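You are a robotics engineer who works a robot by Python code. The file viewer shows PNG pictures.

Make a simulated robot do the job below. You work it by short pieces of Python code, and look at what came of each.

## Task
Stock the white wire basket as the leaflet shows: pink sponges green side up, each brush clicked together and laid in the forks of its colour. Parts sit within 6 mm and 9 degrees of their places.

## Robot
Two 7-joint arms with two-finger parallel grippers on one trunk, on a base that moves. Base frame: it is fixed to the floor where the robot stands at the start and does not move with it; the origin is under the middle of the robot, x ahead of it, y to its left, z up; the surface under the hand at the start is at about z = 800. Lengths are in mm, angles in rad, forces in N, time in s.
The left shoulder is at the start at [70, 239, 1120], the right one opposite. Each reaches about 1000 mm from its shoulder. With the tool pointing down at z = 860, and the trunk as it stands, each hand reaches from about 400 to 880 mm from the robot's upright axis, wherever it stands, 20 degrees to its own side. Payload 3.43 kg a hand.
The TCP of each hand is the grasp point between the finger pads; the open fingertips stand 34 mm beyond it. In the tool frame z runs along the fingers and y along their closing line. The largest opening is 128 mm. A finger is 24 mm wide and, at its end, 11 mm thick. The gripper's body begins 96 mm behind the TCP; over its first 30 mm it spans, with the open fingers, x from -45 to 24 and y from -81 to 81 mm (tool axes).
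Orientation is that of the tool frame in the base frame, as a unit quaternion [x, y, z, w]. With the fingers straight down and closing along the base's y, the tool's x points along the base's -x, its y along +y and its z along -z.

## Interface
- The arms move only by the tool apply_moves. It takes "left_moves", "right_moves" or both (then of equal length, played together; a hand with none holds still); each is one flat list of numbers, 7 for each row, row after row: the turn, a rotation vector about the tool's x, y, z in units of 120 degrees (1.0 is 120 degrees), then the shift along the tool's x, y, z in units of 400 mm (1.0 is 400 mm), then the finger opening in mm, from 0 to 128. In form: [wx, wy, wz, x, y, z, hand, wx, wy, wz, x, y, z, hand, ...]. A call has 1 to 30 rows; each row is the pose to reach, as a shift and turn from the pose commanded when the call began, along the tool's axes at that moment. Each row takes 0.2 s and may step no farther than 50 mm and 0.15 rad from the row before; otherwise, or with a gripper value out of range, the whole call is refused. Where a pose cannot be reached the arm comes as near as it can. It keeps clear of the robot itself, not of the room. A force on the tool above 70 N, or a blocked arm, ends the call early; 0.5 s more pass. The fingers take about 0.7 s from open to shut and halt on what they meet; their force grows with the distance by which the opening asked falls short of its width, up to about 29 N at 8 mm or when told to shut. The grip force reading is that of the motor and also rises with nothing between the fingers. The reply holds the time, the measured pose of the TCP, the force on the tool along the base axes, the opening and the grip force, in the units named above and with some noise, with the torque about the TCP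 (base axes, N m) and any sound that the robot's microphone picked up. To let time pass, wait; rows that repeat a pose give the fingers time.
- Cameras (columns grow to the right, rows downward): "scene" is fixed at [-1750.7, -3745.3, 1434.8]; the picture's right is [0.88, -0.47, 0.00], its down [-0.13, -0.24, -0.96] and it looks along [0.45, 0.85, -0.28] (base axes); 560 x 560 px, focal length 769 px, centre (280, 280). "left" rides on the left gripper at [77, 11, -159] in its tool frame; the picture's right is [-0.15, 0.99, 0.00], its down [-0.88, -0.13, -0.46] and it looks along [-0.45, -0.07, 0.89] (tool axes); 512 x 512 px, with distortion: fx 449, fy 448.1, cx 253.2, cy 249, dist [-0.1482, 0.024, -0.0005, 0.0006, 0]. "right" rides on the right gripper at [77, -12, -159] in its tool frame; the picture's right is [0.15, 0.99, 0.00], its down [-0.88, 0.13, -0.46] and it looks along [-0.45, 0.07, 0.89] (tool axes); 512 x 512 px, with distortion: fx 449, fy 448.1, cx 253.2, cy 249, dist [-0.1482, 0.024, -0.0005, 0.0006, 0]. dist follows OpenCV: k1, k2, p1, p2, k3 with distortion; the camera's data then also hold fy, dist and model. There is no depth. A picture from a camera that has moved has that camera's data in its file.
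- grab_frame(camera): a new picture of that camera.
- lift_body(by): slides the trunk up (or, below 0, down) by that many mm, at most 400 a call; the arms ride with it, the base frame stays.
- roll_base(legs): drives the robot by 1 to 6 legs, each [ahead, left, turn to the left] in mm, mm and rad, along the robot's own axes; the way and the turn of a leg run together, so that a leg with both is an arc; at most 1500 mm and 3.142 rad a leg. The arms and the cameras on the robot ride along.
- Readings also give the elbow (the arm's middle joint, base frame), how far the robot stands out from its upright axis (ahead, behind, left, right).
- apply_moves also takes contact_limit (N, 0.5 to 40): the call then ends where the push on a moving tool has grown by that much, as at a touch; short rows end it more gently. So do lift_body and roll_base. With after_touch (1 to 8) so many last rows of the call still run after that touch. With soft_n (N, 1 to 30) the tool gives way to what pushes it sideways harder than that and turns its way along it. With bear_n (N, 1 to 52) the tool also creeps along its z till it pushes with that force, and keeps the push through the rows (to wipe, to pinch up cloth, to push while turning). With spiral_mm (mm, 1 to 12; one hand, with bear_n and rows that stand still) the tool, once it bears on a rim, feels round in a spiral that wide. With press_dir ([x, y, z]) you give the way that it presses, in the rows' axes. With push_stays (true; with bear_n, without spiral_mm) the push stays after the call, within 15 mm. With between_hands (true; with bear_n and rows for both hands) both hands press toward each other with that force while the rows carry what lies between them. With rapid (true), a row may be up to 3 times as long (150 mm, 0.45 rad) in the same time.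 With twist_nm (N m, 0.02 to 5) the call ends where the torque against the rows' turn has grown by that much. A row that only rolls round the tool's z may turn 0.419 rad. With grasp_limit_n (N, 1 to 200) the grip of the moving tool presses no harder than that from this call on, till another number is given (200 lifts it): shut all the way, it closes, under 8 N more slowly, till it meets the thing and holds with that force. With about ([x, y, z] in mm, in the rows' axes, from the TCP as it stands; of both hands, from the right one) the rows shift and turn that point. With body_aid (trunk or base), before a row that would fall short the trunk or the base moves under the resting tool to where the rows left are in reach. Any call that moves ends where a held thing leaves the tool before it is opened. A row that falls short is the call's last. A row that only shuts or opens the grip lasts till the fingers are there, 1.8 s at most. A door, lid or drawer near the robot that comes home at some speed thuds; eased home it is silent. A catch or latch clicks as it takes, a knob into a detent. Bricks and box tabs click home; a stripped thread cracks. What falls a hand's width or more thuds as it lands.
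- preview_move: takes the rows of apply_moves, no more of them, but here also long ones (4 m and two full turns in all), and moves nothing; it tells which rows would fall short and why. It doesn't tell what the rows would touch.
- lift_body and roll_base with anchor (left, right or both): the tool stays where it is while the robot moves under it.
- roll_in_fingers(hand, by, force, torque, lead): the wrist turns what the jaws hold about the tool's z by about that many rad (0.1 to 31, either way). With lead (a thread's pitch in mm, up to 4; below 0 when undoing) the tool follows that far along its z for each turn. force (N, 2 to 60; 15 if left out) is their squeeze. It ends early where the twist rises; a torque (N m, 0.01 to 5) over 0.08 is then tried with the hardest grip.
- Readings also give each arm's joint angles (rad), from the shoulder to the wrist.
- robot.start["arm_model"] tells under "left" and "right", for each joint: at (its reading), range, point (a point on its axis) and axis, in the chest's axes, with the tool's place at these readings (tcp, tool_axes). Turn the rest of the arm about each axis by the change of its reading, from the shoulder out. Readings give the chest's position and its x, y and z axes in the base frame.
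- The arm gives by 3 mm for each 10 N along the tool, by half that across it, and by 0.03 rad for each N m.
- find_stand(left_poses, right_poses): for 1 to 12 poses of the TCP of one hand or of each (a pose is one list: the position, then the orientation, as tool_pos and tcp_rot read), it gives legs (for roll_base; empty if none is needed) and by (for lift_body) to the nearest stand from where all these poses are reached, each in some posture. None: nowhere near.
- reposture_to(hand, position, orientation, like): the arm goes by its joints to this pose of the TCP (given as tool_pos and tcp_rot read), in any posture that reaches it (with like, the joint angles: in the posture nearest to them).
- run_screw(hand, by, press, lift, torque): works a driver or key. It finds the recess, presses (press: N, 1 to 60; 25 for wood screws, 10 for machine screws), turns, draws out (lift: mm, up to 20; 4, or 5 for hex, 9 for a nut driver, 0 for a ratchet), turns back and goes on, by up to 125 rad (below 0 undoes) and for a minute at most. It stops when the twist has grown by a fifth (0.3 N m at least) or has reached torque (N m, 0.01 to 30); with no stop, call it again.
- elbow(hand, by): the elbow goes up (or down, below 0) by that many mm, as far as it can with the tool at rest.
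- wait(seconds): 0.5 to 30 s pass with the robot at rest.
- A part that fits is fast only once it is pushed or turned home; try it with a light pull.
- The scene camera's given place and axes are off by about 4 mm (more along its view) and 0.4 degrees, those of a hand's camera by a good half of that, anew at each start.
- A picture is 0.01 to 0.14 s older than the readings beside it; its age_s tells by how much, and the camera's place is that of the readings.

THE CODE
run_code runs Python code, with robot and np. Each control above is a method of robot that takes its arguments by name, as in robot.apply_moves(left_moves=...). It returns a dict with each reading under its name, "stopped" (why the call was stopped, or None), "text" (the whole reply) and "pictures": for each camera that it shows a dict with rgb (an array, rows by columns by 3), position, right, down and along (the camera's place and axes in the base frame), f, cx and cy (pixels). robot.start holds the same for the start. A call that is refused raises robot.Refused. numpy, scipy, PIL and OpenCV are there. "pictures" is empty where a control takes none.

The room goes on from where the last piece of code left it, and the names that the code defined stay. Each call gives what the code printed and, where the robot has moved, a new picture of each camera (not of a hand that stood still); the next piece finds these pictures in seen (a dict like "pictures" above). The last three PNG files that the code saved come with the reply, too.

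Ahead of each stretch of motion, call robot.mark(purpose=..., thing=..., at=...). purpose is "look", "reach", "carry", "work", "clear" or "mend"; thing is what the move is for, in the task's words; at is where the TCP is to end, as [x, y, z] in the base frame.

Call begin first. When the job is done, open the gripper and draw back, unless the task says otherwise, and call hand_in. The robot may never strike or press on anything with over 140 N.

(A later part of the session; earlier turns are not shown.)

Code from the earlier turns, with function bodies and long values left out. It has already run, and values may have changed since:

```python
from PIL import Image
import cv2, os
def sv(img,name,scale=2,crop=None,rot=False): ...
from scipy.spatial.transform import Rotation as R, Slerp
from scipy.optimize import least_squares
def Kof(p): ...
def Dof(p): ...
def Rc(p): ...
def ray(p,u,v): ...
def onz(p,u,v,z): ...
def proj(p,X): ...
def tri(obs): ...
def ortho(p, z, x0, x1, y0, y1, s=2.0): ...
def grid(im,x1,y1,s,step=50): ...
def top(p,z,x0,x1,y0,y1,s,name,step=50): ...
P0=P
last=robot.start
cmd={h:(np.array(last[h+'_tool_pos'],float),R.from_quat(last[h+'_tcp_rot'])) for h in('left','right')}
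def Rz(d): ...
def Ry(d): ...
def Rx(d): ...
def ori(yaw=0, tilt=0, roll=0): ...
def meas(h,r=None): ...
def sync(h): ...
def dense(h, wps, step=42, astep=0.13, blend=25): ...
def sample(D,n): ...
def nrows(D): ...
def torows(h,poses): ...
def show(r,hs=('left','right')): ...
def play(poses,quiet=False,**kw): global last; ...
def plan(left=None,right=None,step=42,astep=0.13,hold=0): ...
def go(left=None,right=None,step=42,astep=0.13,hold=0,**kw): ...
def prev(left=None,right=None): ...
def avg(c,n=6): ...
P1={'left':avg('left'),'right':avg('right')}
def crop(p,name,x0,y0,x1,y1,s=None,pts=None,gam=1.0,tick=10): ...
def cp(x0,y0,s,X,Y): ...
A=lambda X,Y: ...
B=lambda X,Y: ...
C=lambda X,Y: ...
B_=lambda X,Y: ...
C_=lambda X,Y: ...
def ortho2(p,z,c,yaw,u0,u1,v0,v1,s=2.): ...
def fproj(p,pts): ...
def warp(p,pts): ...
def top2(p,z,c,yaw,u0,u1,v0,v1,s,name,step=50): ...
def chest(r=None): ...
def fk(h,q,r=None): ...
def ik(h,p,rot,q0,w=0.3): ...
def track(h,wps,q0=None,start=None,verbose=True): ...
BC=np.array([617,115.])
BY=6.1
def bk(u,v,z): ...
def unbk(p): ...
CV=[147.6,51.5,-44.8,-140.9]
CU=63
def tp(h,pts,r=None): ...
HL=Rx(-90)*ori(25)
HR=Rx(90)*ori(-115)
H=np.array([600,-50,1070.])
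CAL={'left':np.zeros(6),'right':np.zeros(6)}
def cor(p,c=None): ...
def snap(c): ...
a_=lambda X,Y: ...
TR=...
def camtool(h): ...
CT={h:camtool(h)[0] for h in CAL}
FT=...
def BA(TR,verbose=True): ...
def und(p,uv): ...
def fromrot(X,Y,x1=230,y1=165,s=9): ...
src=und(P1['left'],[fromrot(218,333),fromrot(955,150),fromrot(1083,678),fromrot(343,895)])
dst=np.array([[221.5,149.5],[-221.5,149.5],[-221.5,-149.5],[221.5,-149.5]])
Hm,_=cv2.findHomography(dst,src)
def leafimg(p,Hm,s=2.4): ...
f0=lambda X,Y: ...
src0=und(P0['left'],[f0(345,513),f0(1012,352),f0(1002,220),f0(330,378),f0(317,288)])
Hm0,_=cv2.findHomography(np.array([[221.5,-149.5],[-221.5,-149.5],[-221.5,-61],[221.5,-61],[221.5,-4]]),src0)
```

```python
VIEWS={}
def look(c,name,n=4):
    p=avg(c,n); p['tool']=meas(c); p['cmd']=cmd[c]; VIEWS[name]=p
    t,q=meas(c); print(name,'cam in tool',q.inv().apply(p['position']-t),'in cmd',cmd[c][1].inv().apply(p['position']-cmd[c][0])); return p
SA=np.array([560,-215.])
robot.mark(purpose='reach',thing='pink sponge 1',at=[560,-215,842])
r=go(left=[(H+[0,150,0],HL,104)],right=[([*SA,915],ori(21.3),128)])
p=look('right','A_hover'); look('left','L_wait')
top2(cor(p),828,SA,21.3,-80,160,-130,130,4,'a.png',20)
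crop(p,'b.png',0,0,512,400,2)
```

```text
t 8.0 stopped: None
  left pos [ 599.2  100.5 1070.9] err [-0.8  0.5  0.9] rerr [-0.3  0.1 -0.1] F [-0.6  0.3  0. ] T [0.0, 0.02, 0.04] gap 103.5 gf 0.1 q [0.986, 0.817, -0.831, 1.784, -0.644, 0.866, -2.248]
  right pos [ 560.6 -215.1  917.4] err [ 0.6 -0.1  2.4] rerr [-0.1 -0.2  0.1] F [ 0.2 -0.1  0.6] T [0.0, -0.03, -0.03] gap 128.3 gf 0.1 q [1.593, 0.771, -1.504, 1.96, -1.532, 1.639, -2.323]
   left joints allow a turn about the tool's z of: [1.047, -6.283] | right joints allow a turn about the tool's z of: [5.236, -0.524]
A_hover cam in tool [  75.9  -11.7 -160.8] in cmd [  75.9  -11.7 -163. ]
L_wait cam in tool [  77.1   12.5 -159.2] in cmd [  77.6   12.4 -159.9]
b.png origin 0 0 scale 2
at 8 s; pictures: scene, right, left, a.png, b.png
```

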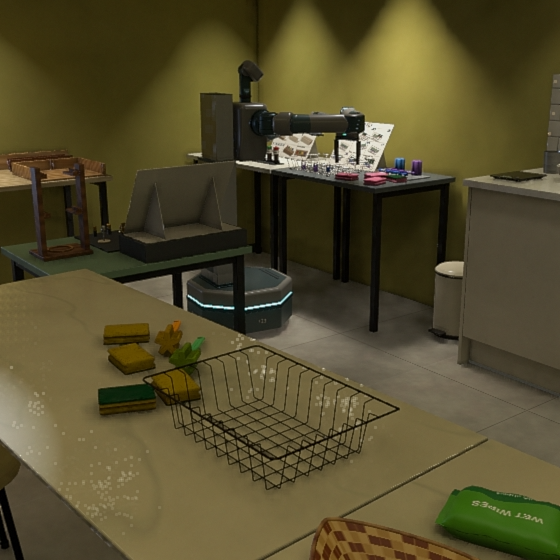

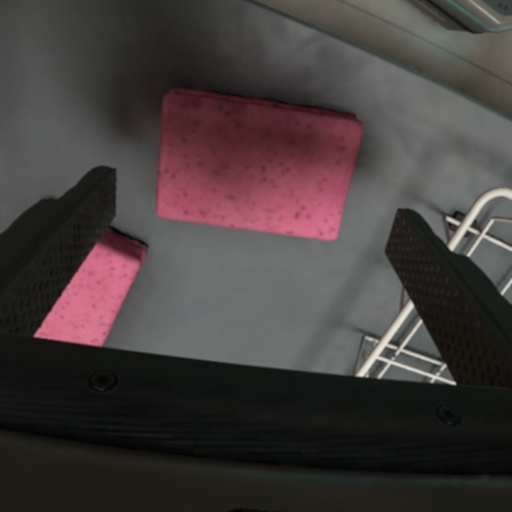

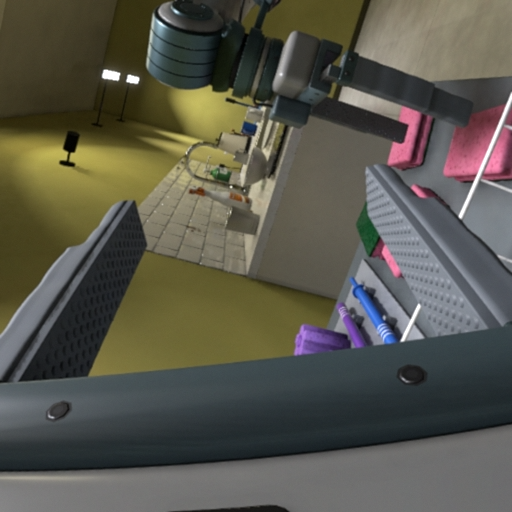

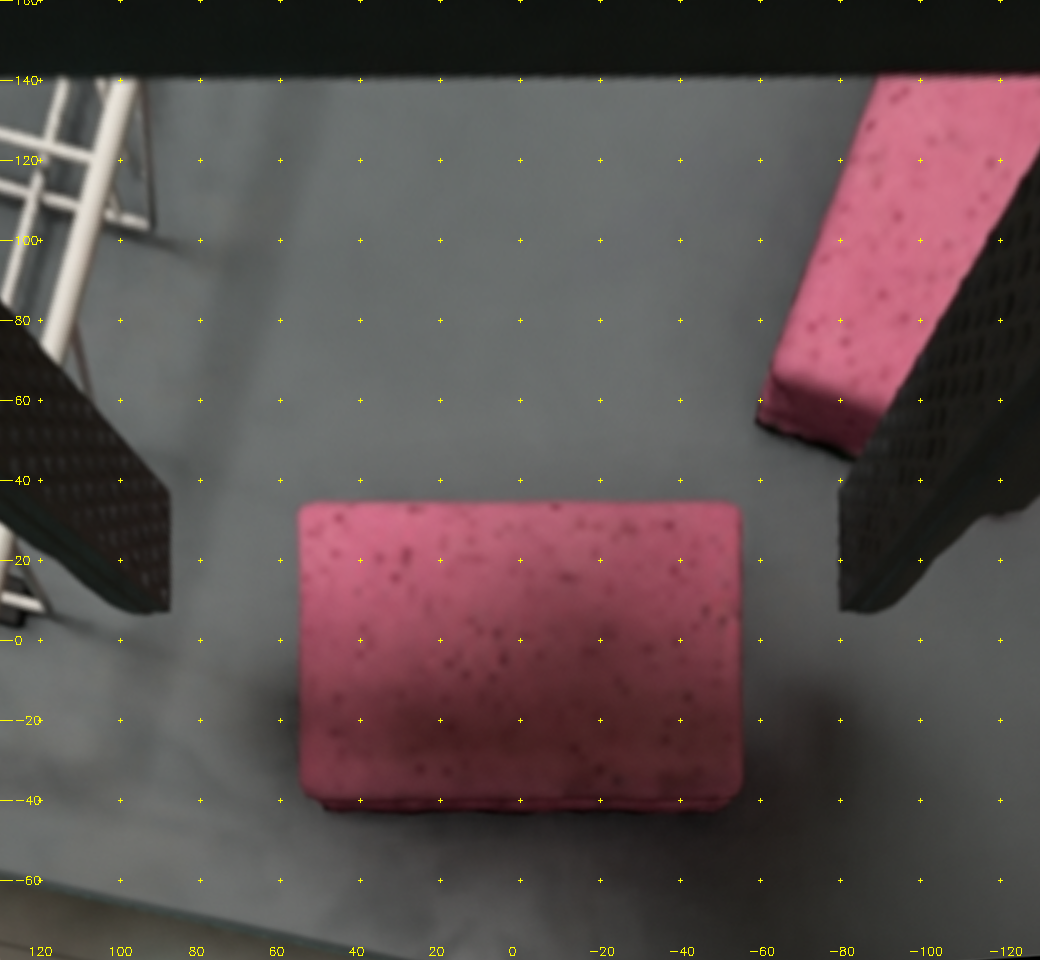

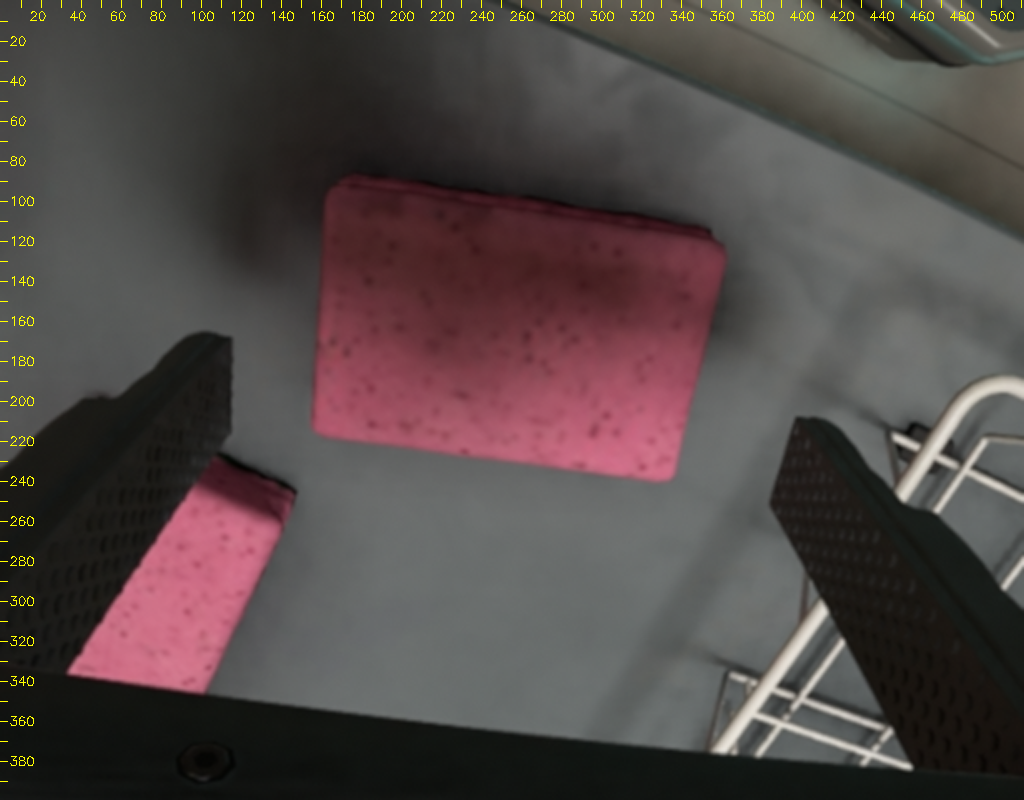

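```python
def hp(im,s1=1.5,s2=8):
    g=im.astype('f4').mean(2); g=np.log(g+5); return cv2.GaussianBlur(g,(0,0),s1)-cv2.GaussianBlur(g,(0,0),s2)
def match(pa,pb,z,c,yaw,hu,hv,s=3,m=8):
    a=hp(ortho2(pa,z,c,yaw,-hu,hu,-hv,hv,s)); b=hp(ortho2(pb,z,c,yaw,-hu-m,hu+m,-hv-m,hv+m,s))
    r=cv2.matchTemplate(b,a,cv2.TM_CCOEFF_NORMED); _,mx,_,(j,i)=cv2.minMaxLoc(r)
    di=dj=0
    if 0<i<r.shape[0]-1 and 0<j<r.shape[1]-1:
        di=.5*(r[i-1,j]-r[i+1,j])/(r[i-1,j]-2*r[i,j]+r[i+1,j]); dj=.5*(r[i,j-1]-r[i,j+1])/(r[i,j-1]-2*r[i,j]+r[i,j+1])
    return mx,m-(i+di)/s,m-(j+dj)/s
def tracks(pa,pb,z,cs,yaw,h=14,thr=.5):
    out=[];a=np.radians(yaw)
    for c in cs:
        mx,du,dv=match(cor(pa),cor(pb),z,c,yaw,h,h)
        if mx>thr and max(abs(du),abs(dv))<7.5:
            c2=np.array(c)+[du*np.cos(a)-dv*np.sin(a),du*np.sin(a)+dv*np.cos(a)]
            out.append([(pa,*fproj(cor(pa),np.array([*c,z]))),(pb,*fproj(cor(pb),np.array([*c2,z])))])
        print(np.array(c),round(mx,2),round(du,1),round(dv,1))
    return out
def loc(c,yaw,u,v):
    a=np.radians(yaw); return np.array([c[0]+u*np.cos(a)-v*np.sin(a),c[1]+u*np.sin(a)+v*np.cos(a)])
T1=tracks(VIEWS['A_hover'],P0['right'],828,[loc(SA,21.3,u,v) for u in(-18,14) for v in(-33,0,33)],21.3)
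T2=tracks(P1['right'],P0['right'],828,[(680,-270),(680,-300),(695,-285)],0)
T3=tracks(VIEWS['A_hover'],P1['right'],828,[(700,-275),(720,-275),(735,-275)],0)
ctri=lambda t: tri([(cor(p),u,v) for p,u,v in t])
for t in T1+T2+T3: print(ctri(t))
```

```text
[ 555.2 -252.3] 0.87 -1.2 0.4
[ 543.2 -221.5] 0.8 -1.2 0.3
[ 531.2 -190.8] 0.69 -1.0 0.2
[ 585.  -240.7] 0.88 -1.4 0.3
[ 573.  -209.9] 0.89 -1.2 0.3
[ 561.1 -179.2] 0.94 -1.1 0.1
[ 680 -270] 0.93 -2.2 -0.7
[ 680 -300] 0.93 -2.1 -0.5
[ 695 -285] 0.24 -2.8 -0.6
[ 700 -275] 0.32 3.6 -4.4
[ 720 -275] 0.27 3.7 -6.9
[ 735 -275] 0.22 4.8 -7.4
(array([ 556.4, -252. ,  823.1]), [array([0.4, 0. ]), array([-0.2,  0.1])])
(array([ 544.2, -220.9,  823.1]), [array([0., 0.]), array([-0., -0.])])
(array([ 531.8, -189.9,  824.2]), [array([-0.2, -0.1]), array([0.1, 0. ])])
(array([ 587.6, -240.1,  821. ]), [array([0.3, 0. ]), array([-0.2,  0. ])])
(array([ 575. , -208.8,  822.1]), [array([0., 0.]), array([-0., -0.])])
(array([ 562.2, -178.1,  823.8]), [array([-0.3, -0.2]), array([0.2, 0.1])])
(array([ 682.4, -270.1,  822.2]), [array([-0.3, -0. ]), array([0.2, 0. ])])
(array([ 682.4, -300.5,  822.4]), [array([-0.2, -0. ]), array([0.2, 0. ])])
at 8 s; pictures: none, as the robot has not moved
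```

```python
TR+=T1+T2
SA2=loc(SA,21.3,-1.6,0)
go(right=[([*SA2,838.5],ori(21.3),128)],step=30)
p=look('right','A_down')
def shut(h,n,g=0):
    return play({h:[(cmd[h][0],cmd[h][1],g)]},grasp_limit_n=n)
shut('right',9)
p=look('right','A_grip')
```

```text
t 9.2 stopped: None
  right pos [ 558.8 -214.8  841.5] err [0.3 0.8 3. ] rerr [ 0.  -0.1  0.1] F [-0.3 -0.3  0.4] T [0.0, 0.02, 0.02] gap 128.3 gf 0.0 q [1.492, 0.773, -1.574, 1.962, -1.653, 1.536, -2.327]
   right joints allow a turn about the tool's z of: [5.236, -0.524]
A_down cam in tool [  76.7  -13.4 -160.9] in cmd [  76.4  -12.9 -163.8]
t 11.3 stopped: None
  right pos [ 559.  -214.6  841.7] err [0.5 1.  3.2] rerr [-0.1 -0.   0.2] F [-0.4 -0.6  1.6] T [0.03, -0.01, -0.02] gap 105.5 gf 5.9 q [1.492, 0.771, -1.574, 1.958, -1.649, 1.539, -2.33]
   right joints allow a turn about the tool's z of: [5.236, -0.524]
A_grip cam in tool [  76.1  -12.6 -160.9] in cmd [  75.2  -11.8 -164.2]
at 11 s; pictures: scene, right
```

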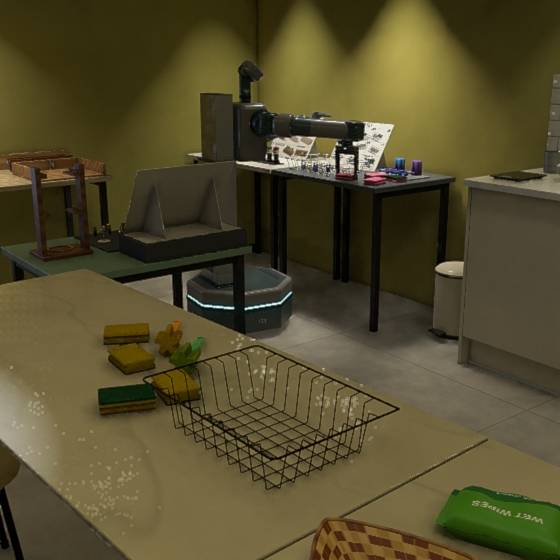

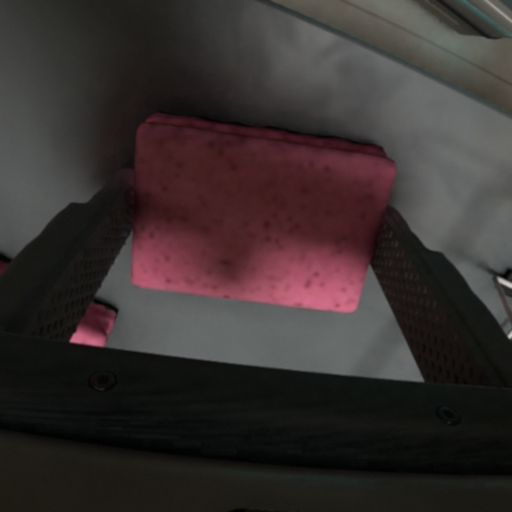

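```python
cmd['right']=(cmd['right'][0]+[0.4,0.8,3.0],cmd['right'][1])
robot.mark(purpose='carry',thing='pink sponge 1',at=H.tolist())
go(right=[([*SA2,900],ori(21.3),0),(H,HR,0)],astep=0.135)
pr=look('right','A_H_r'); pl=look('left','A_H_l')
def toolview(p,z,name,h=90,s=5,step=20,tool=None):
    t,q=tool or p['tool']; xs=-h+np.arange(2*h*s)/s; ys=h-np.arange(2*h*s)/s
    X,Y=np.meshgrid(xs,ys,indexing='ij'); pts=t+q.apply(np.stack([X,Y,np.full_like(X,z)],-1).reshape(-1,3))
    im=warp(cor(p),pts.reshape(*X.shape,3))   # up = -x tool, left = +y tool
    Image.fromarray(grid(im,h,h,s,step)).save(name); return im
toolview(pl,106,'a.png'); toolview(pr,17,'b.png');
```

```text
t 16.3 stopped: None
  right pos [ 600.   -50.8 1068.6] err [ 0.  -0.8 -1.4] rerr [-0. -0.  0.] F [ 0.  -0.1  0.2] T [0.04, -0.03, -0.01] gap 77.8 gf 5.8 q [1.326, 0.843, -1.34, 1.805, -0.255, 0.642, -1.005]
   right joints allow a turn about the tool's z of: [5.061, -2.618]
A_H_r cam in tool [  77.9  -11.4 -160. ] in cmd [  76.6  -10.9 -160.8]
A_H_l cam in tool [  75.2   12.5 -158.1] in cmd [  76.8   11.9 -158.7]
at 16 s; pictures: scene, right, a.png, b.png
```

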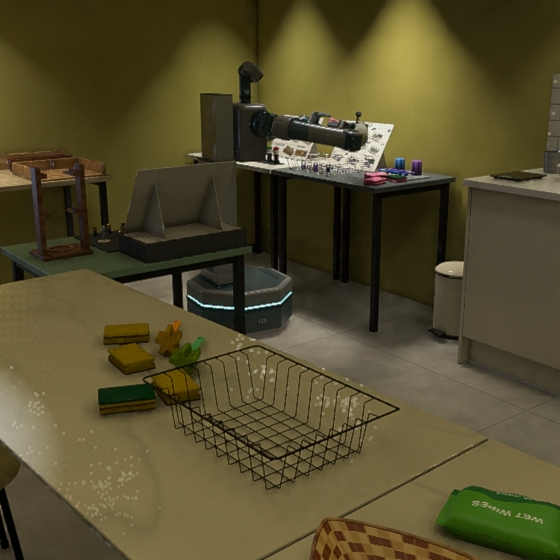

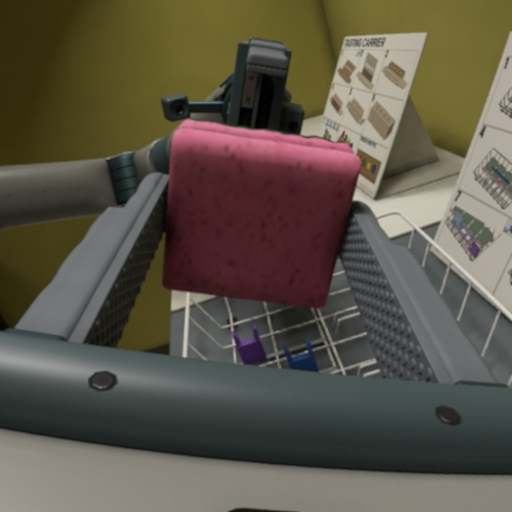

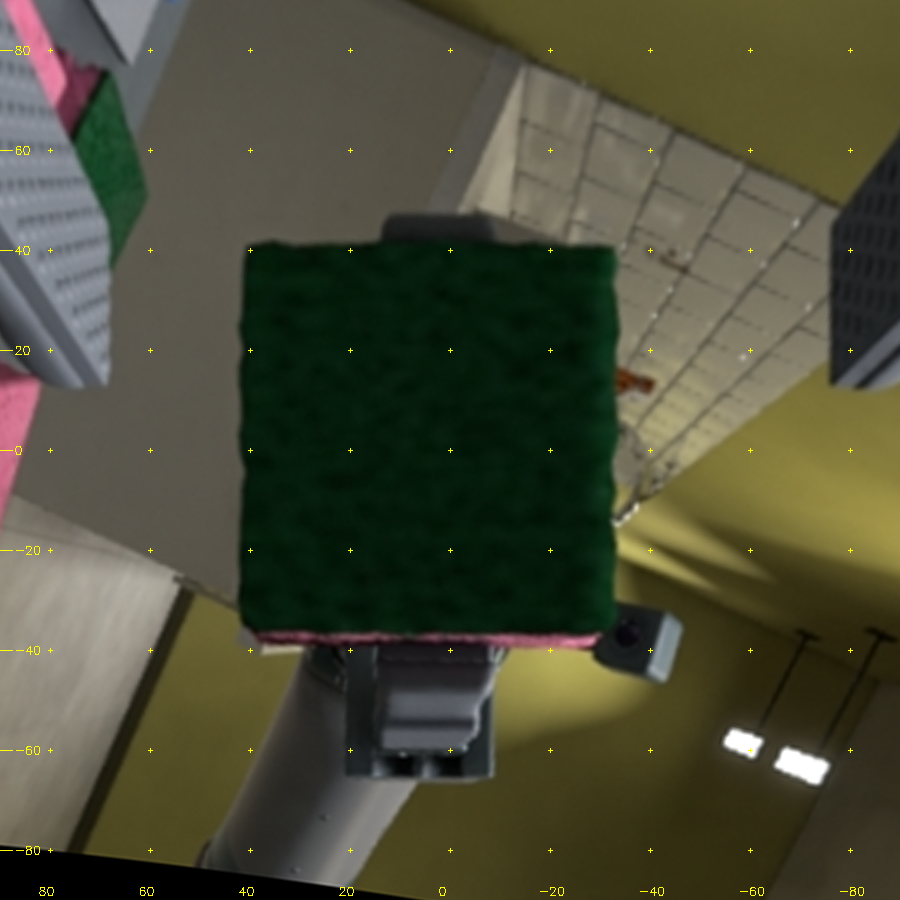

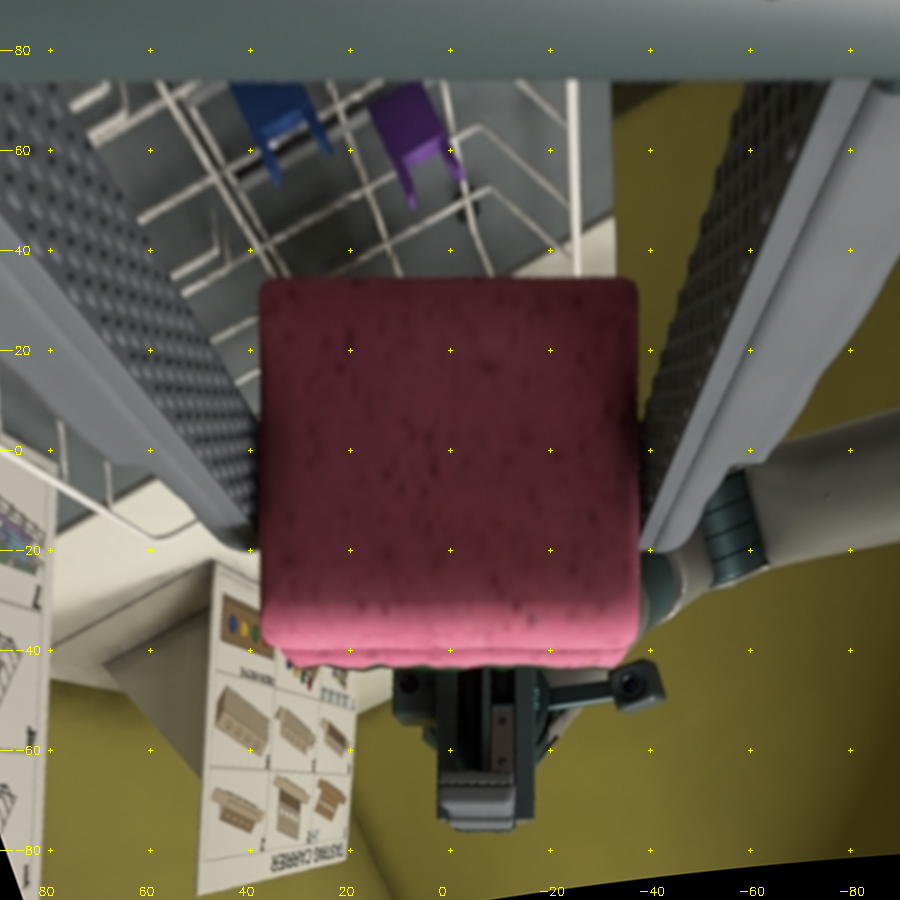

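```python
crop(pl,'a.png',130,20,380,220,4,pts=[cor(pr)['position']]+list(tp('right',[[x,s*y,34] for x in(-12,12) for s in(-1,1) for y in(40,51)])),gam=0.55)
crop(pr,'b.png',130,20,380,320,3,pts=[cor(pl)['position']]+list(tp('left',[[x,s*y,34] for x in(-12,12) for s in(-1,1) for y in(53,64)])),gam=0.6)
toolview(VIEWS['A_grip'],17,'c.png');
```

```text
a.png origin 130 20 scale 4
b.png origin 130 20 scale 3
at 16 s; pictures: a.png, b.png, c.png
```

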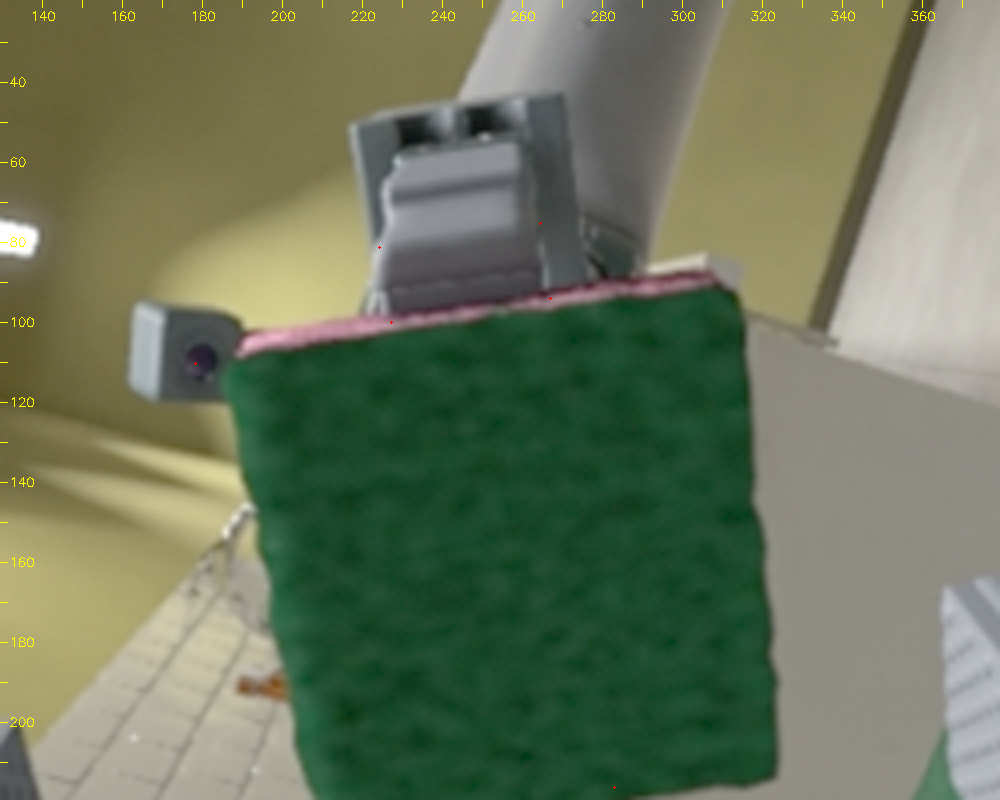

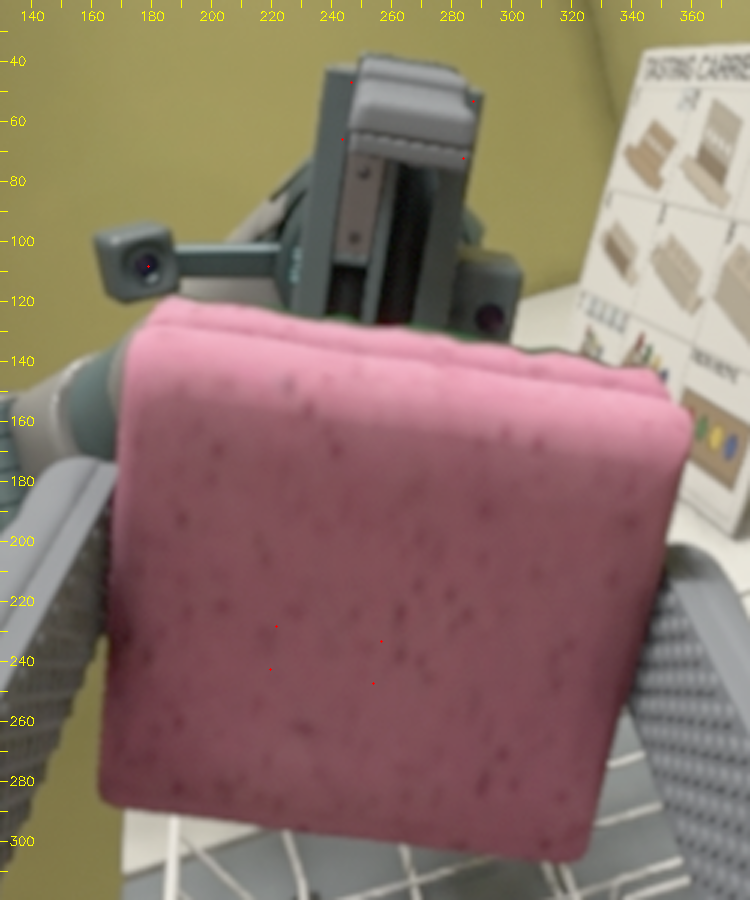

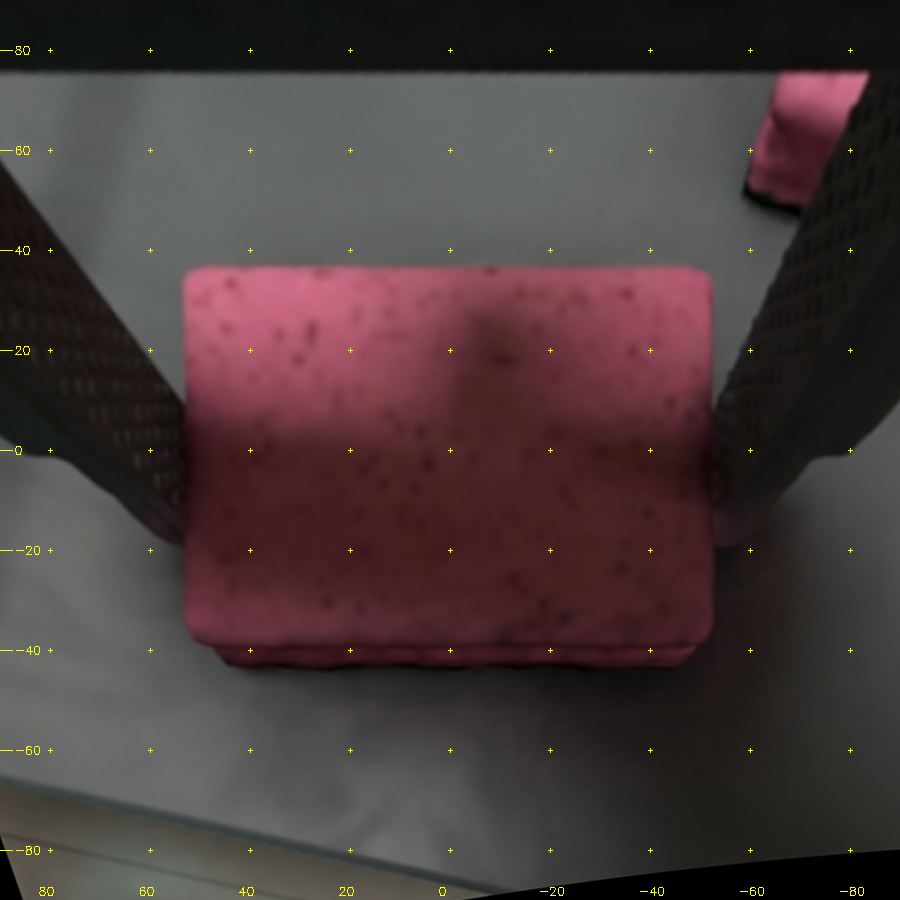

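```python
def rel(h,d,rv=(0,0,0)):
    p,q=cmd[h]; return p+q.apply(np.array(d,float)), q*R.from_rotvec(np.radians(rv))
tgt=rel('left',[-1,3.5,83])
robot.mark(purpose='reach',thing='pink sponge 1',at=tgt[0].tolist())
go(left=[(*tgt,92)],step=30)
pl=look('left','A_H_l2'); pr=look('right','A_H_r2')
toolview(pl,20,'a.png');
crop(pr,'b.png',130,20,380,320,3,gam=0.6)
```

```text
t 17.6 stopped: None
  left pos [ 597.7   16.3 1068.2] err [-1.7 -0.7  1.8] rerr [-0.1  0.1 -0.2] F [-0.4 -0.2 -0.7] T [0.01, -0.01, -0.02] gap 92.4 gf 0.0 q [1.056, 0.695, -0.942, 1.819, -0.764, 0.71, -2.157]
   left joints allow a turn about the tool's z of: [1.047, -6.283]
A_H_l2 cam in tool [  76.2   11.4 -158.7] in cmd [  77.8   10.5 -158.3]
A_H_r2 cam in tool [  77.7  -11.6 -160.1] in cmd [  76.7  -11.1 -160.7]
b.png origin 130 20 scale 3
at 18 s; pictures: scene, right, left, a.png, b.png
```

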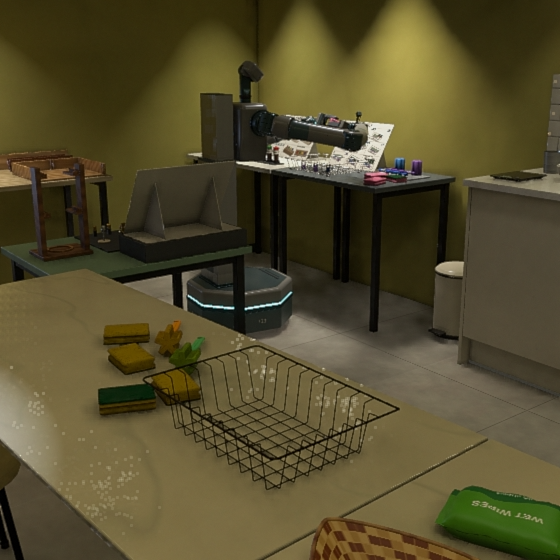

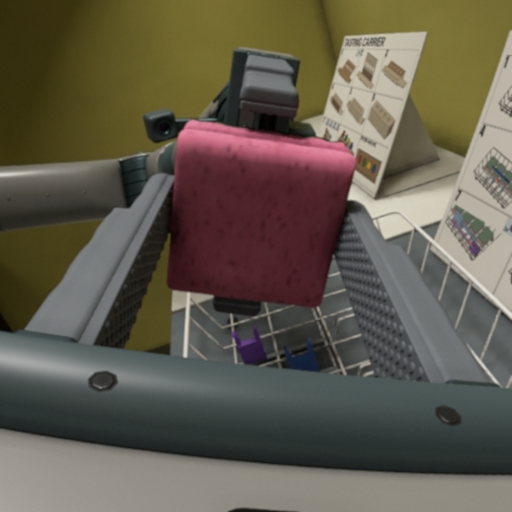

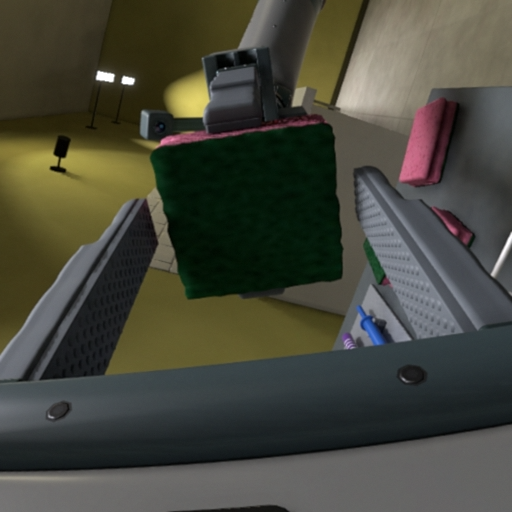

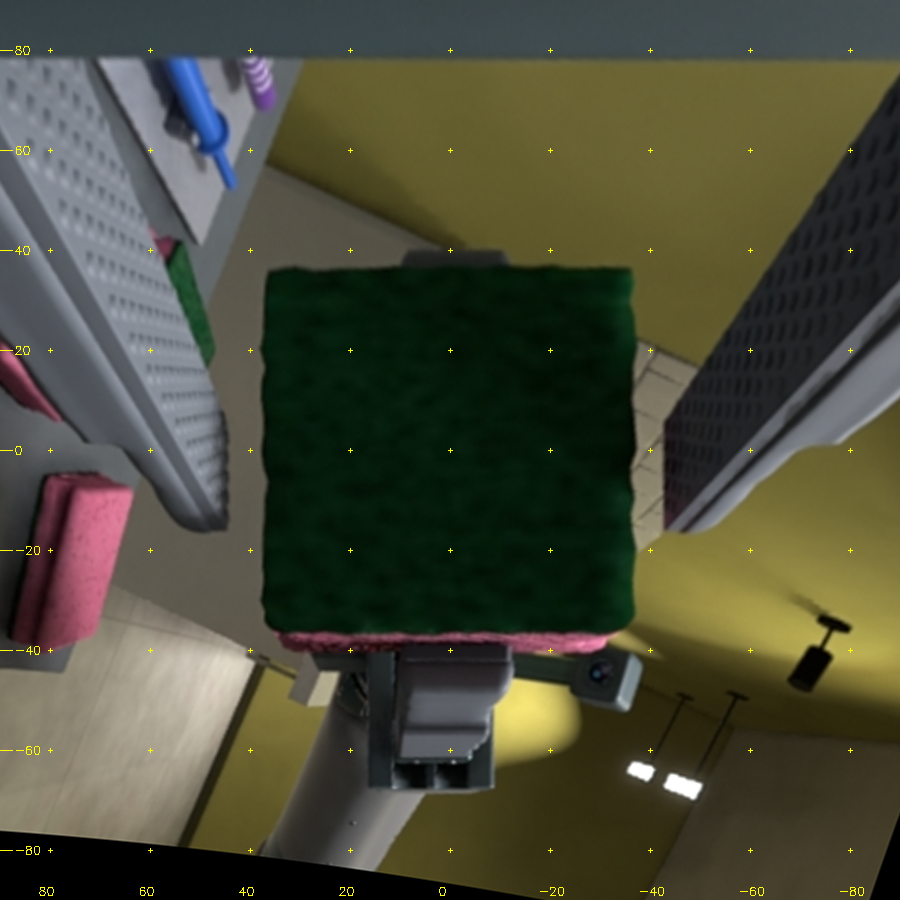

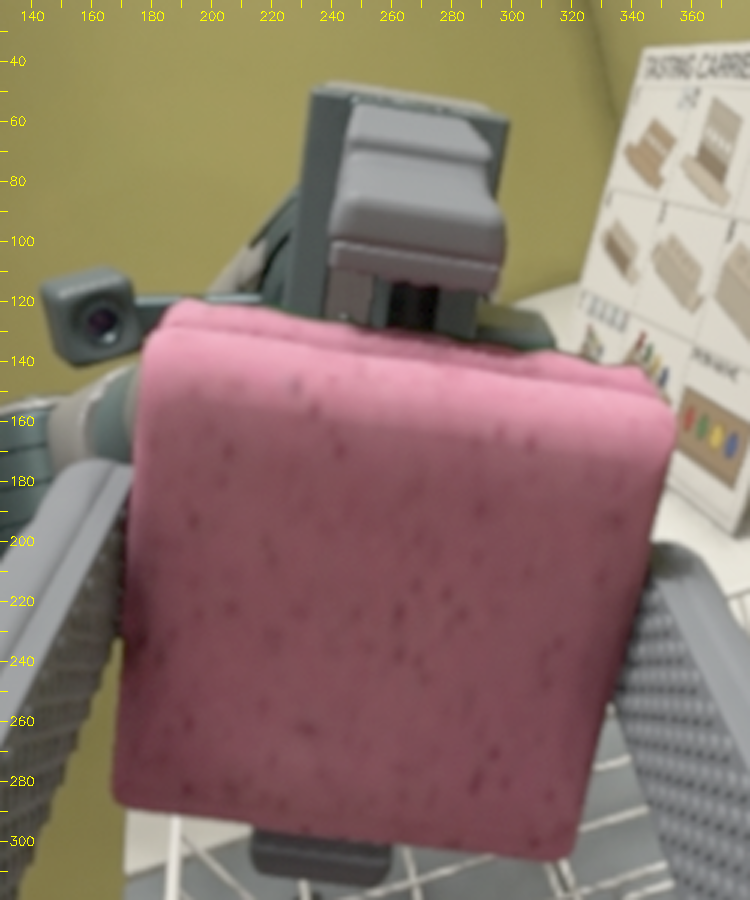

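```python
play({'left':[(*cmd['left'],63),(*cmd['left'],63)]},grasp_limit_n=9)
pl=look('left','A_H_l3')
toolview(pl,20,'a.png');
```

```text
t 19.7 stopped: None
  left pos [ 597.5   16.1 1067.8] err [-1.9 -0.9  1.4] rerr [-0.3 -0.3 -0. ] F [0.6 0.4 0.2] T [-0.11, -0.13, 0.07] gap 74.7 gf 7.1 q [1.051, 0.695, -0.937, 1.82, -0.764, 0.709, -2.164]
   left joints allow a turn about the tool's z of: [1.047, -6.283]
A_H_l3 cam in tool [  75.1   11.9 -159.8] in cmd [  77.    12.4 -159. ]
at 20 s; pictures: scene, right, left, a.png
```

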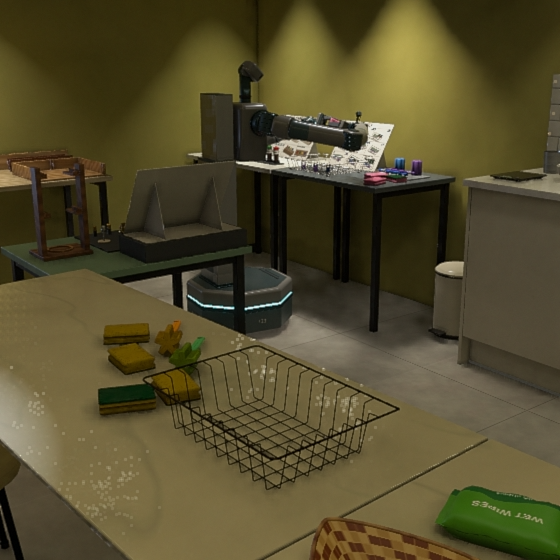

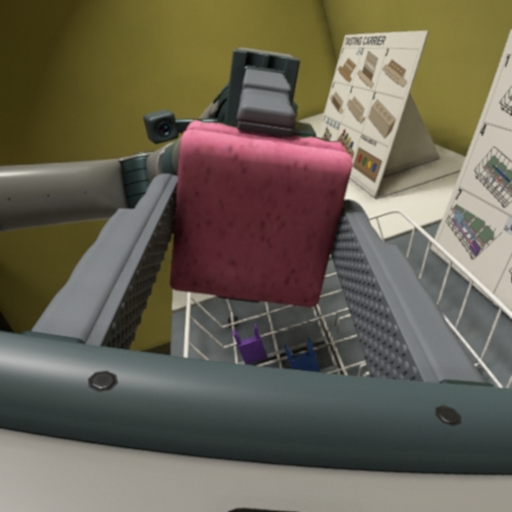

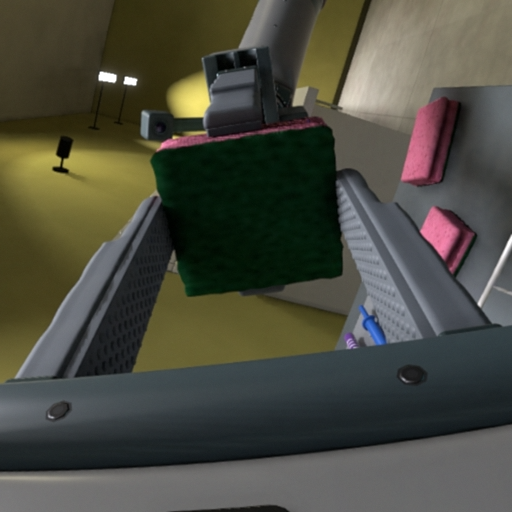

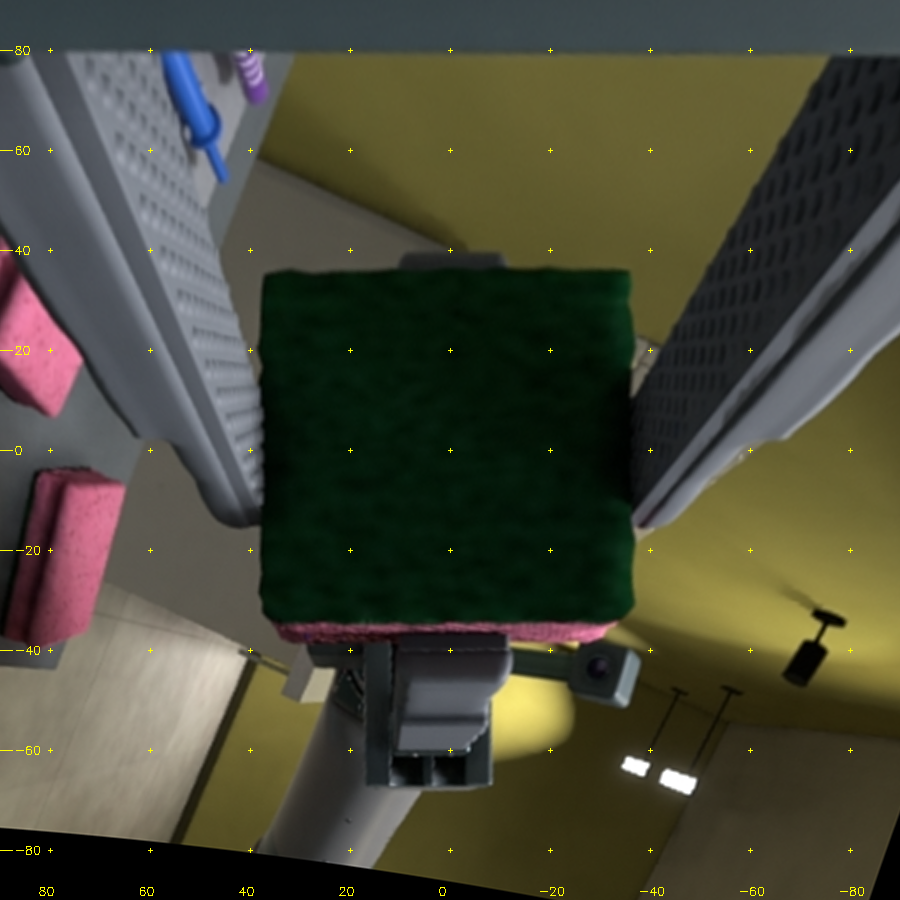

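```python
robot.mark(purpose='clear',thing='pink sponge 1',at=rel('right',[0,0,-45])[0].tolist())
play({'right':[(*cmd['right'],128)]})
go(right=[(*rel('right',[0,0,-45]),128)])
show(last)
pl=look('left','A_H_l4')
toolview(pl,21,'a.png');
```

```text
t 21.7 stopped: None
  right pos [ 599.6  -50.8 1069.5] err [-0.4 -0.8 -0.5] rerr [0.3 0.  0.2] F [ 0.3 -0.1 -0.1] T [-0.03, -0.02, -0.01] gap 128.0 gf 0.0 q [1.316, 0.841, -1.335, 1.803, -0.255, 0.642, -1.011]
   right joints allow a turn about the tool's z of: [5.061, -2.618]
t 22.4 stopped: stopped in row 2 (left hand): the held thing left the tool; the commanded pose is now the measured one
  right pos [ 599.8  -49.6 1068.1] err [-0.2 45.4 -1.9] rerr [0.3 0.  0.4] F [0.1 1.3 0.8] T [0.01, 0.0, -0.01] gap 128.0 gf 0.0 q [1.312, 0.84, -1.33, 1.803, -0.26, 0.642, -1.005]
   right joints allow a turn about the tool's z of: [5.061, -2.618] | stopped in row 2 (left hand): the held thing left the tool; the commanded pose is now the measured one
t 22.4 stopped: stopped in row 2 (left hand): the held thing left the tool; the commanded pose is now the measured one
  left pos [ 598.    18.8 1068.9] err [-1.4  1.8  2.5] rerr [-0.2  0.1 -0. ] F [ 0.2  0.  -0.6] T [0.0, 0.02, 0.02] gap 62.6 gf 1.9 q [1.051, 0.695, -0.937, 1.817, -0.763, 0.714, -2.159]
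  right pos [ 599.8  -49.6 1068.1] err [0. 0. 0.] rerr [0. 0. 0.] F [0.1 1.3 0.8] T [0.01, 0.0, -0.01] gap 128.0 gf 0.0 q [1.312, 0.84, -1.33, 1.803, -0.26, 0.642, -1.005]
   right joints allow a turn about the tool's z of: [5.061, -2.618] | stopped in row 2 (left hand): the held thing left the tool; the commanded pose is now the measured one
A_H_l4 cam in tool [  74.2   12.3 -158.8] in cmd [  76.2   11.  -160.7]
at 22 s; pictures: scene, right, left, a.png
```

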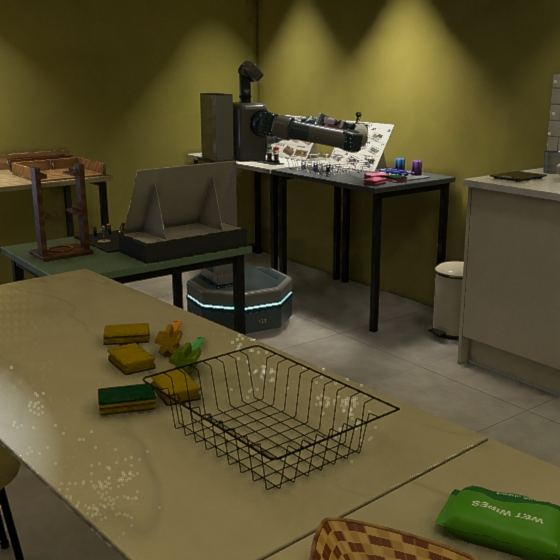

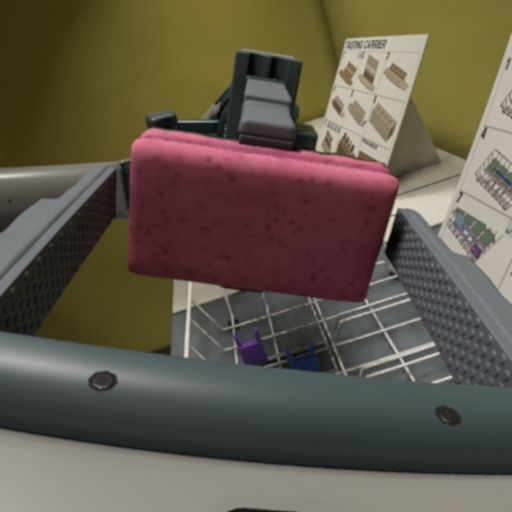

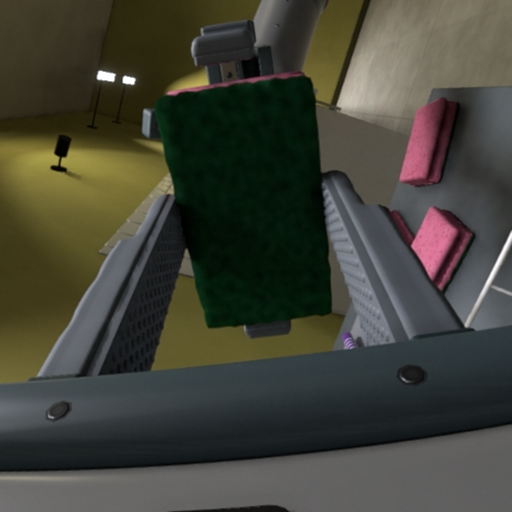

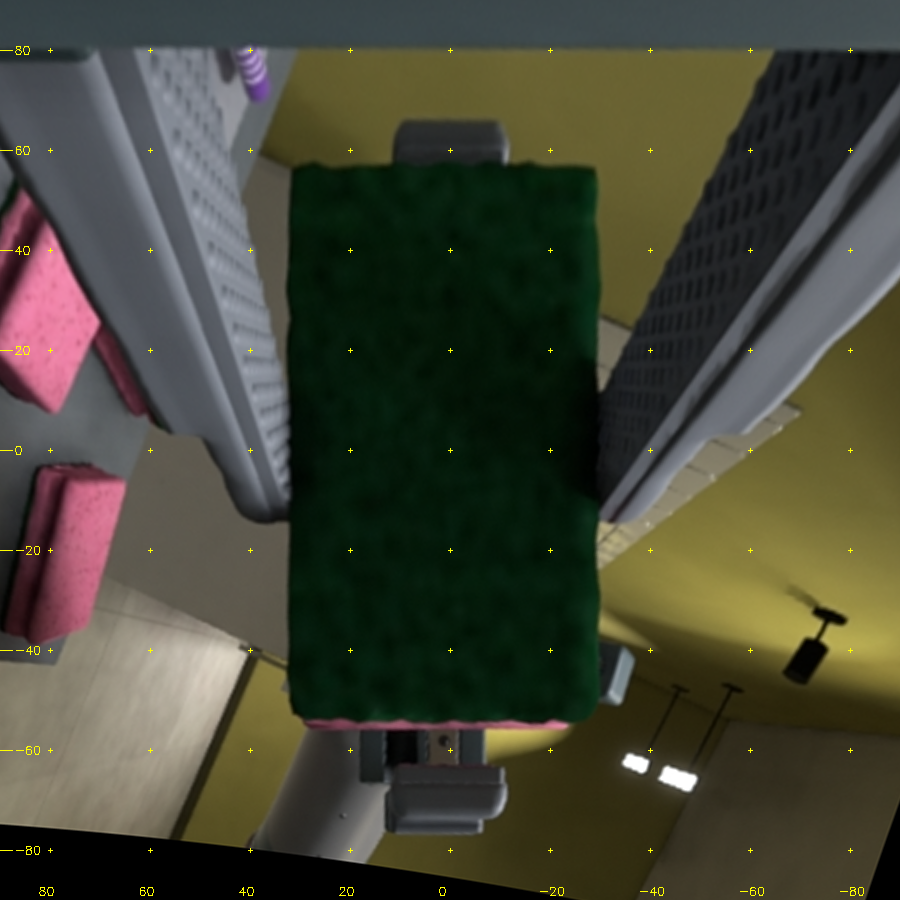

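```python
cmd['left']=(np.array([597.8,17.3,1068.3]),HL); cmd['right']=(np.array([599.8,-50.3,1068.7]),cmd['right'][1])
def toolview(p,z,name,h=90,s=5,step=20):
    c=dict(CT[p['cam']]); c['rgb']=p['rgb']; c['cam']=p['cam']; xs=-h+np.arange(2*h*s)/s; ys=h-np.arange(2*h*s)/s
    X,Y=np.meshgrid(xs,ys,indexing='ij'); im=warp(cor(c),np.stack([X,Y,np.full_like(X,z)],-1))
    Image.fromarray(grid(im,h,h,s,step)).save(name); return im
SB=np.array([708,-285.]); YB=0.7
robot.mark(purpose='carry',thing='pink sponge 1',at=bk(CU,CV[0],861).tolist())
go(left=[(*rel('left',[0,0,-35]),63),(bk(CU,CV[0],965),ori(BY),63),(bk(CU,CV[0],905),ori(BY),63)],
   right=[(*rel('right',[0,0,-45]),128),([*SB,915],ori(YB-90),128)],astep=0.125)
pl=look('left','A_cell'); pr=look('right','B_hover')
top2(cor(pl),823,BC,BY,-40,180,40,260,4.5,'a.png',20)
toolview(pl,21,'b.png')
top2(cor(pr),826,SB,YB-90,-80,160,-130,130,4,'c.png',20)
```

```text
t 26.3 stopped: None
  left pos [664.  270.1 903.7] err [ 0.   1.6 -1.3] rerr [-0.   0.2 -0.1] F [-0.7  0.1 -0.2] T [0.02, -0.03, 0.01] gap 62.6 gf 1.7 q [1.552, 0.724, -1.484, 1.571, -1.585, 1.642, -2.194]
  right pos [ 708.5 -284.5  916.5] err [0.5 0.5 1.5] rerr [ 0.   0.  -0.1] F [ 0.4 -1.3  0.5] T [-0.02, -0.02, -0.01] gap 128.0 gf 0.0 q [1.827, 0.637, -1.941, 1.375, -1.326, 1.401, -0.904]
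   left joints allow a turn about the tool's z of: [0.698, -5.061] | right joints allow a turn about the tool's z of: [4.014, -2.094]
A_cell cam in tool [  77.7   11.4 -157.5] in cmd [  76.8   13.2 -156.5]
B_hover cam in tool [  76.2  -11.9 -160.1] in cmd [  76.7  -11.4 -161.6]
at 26 s; pictures: scene, right, left, a.png, b.png, c.png
```

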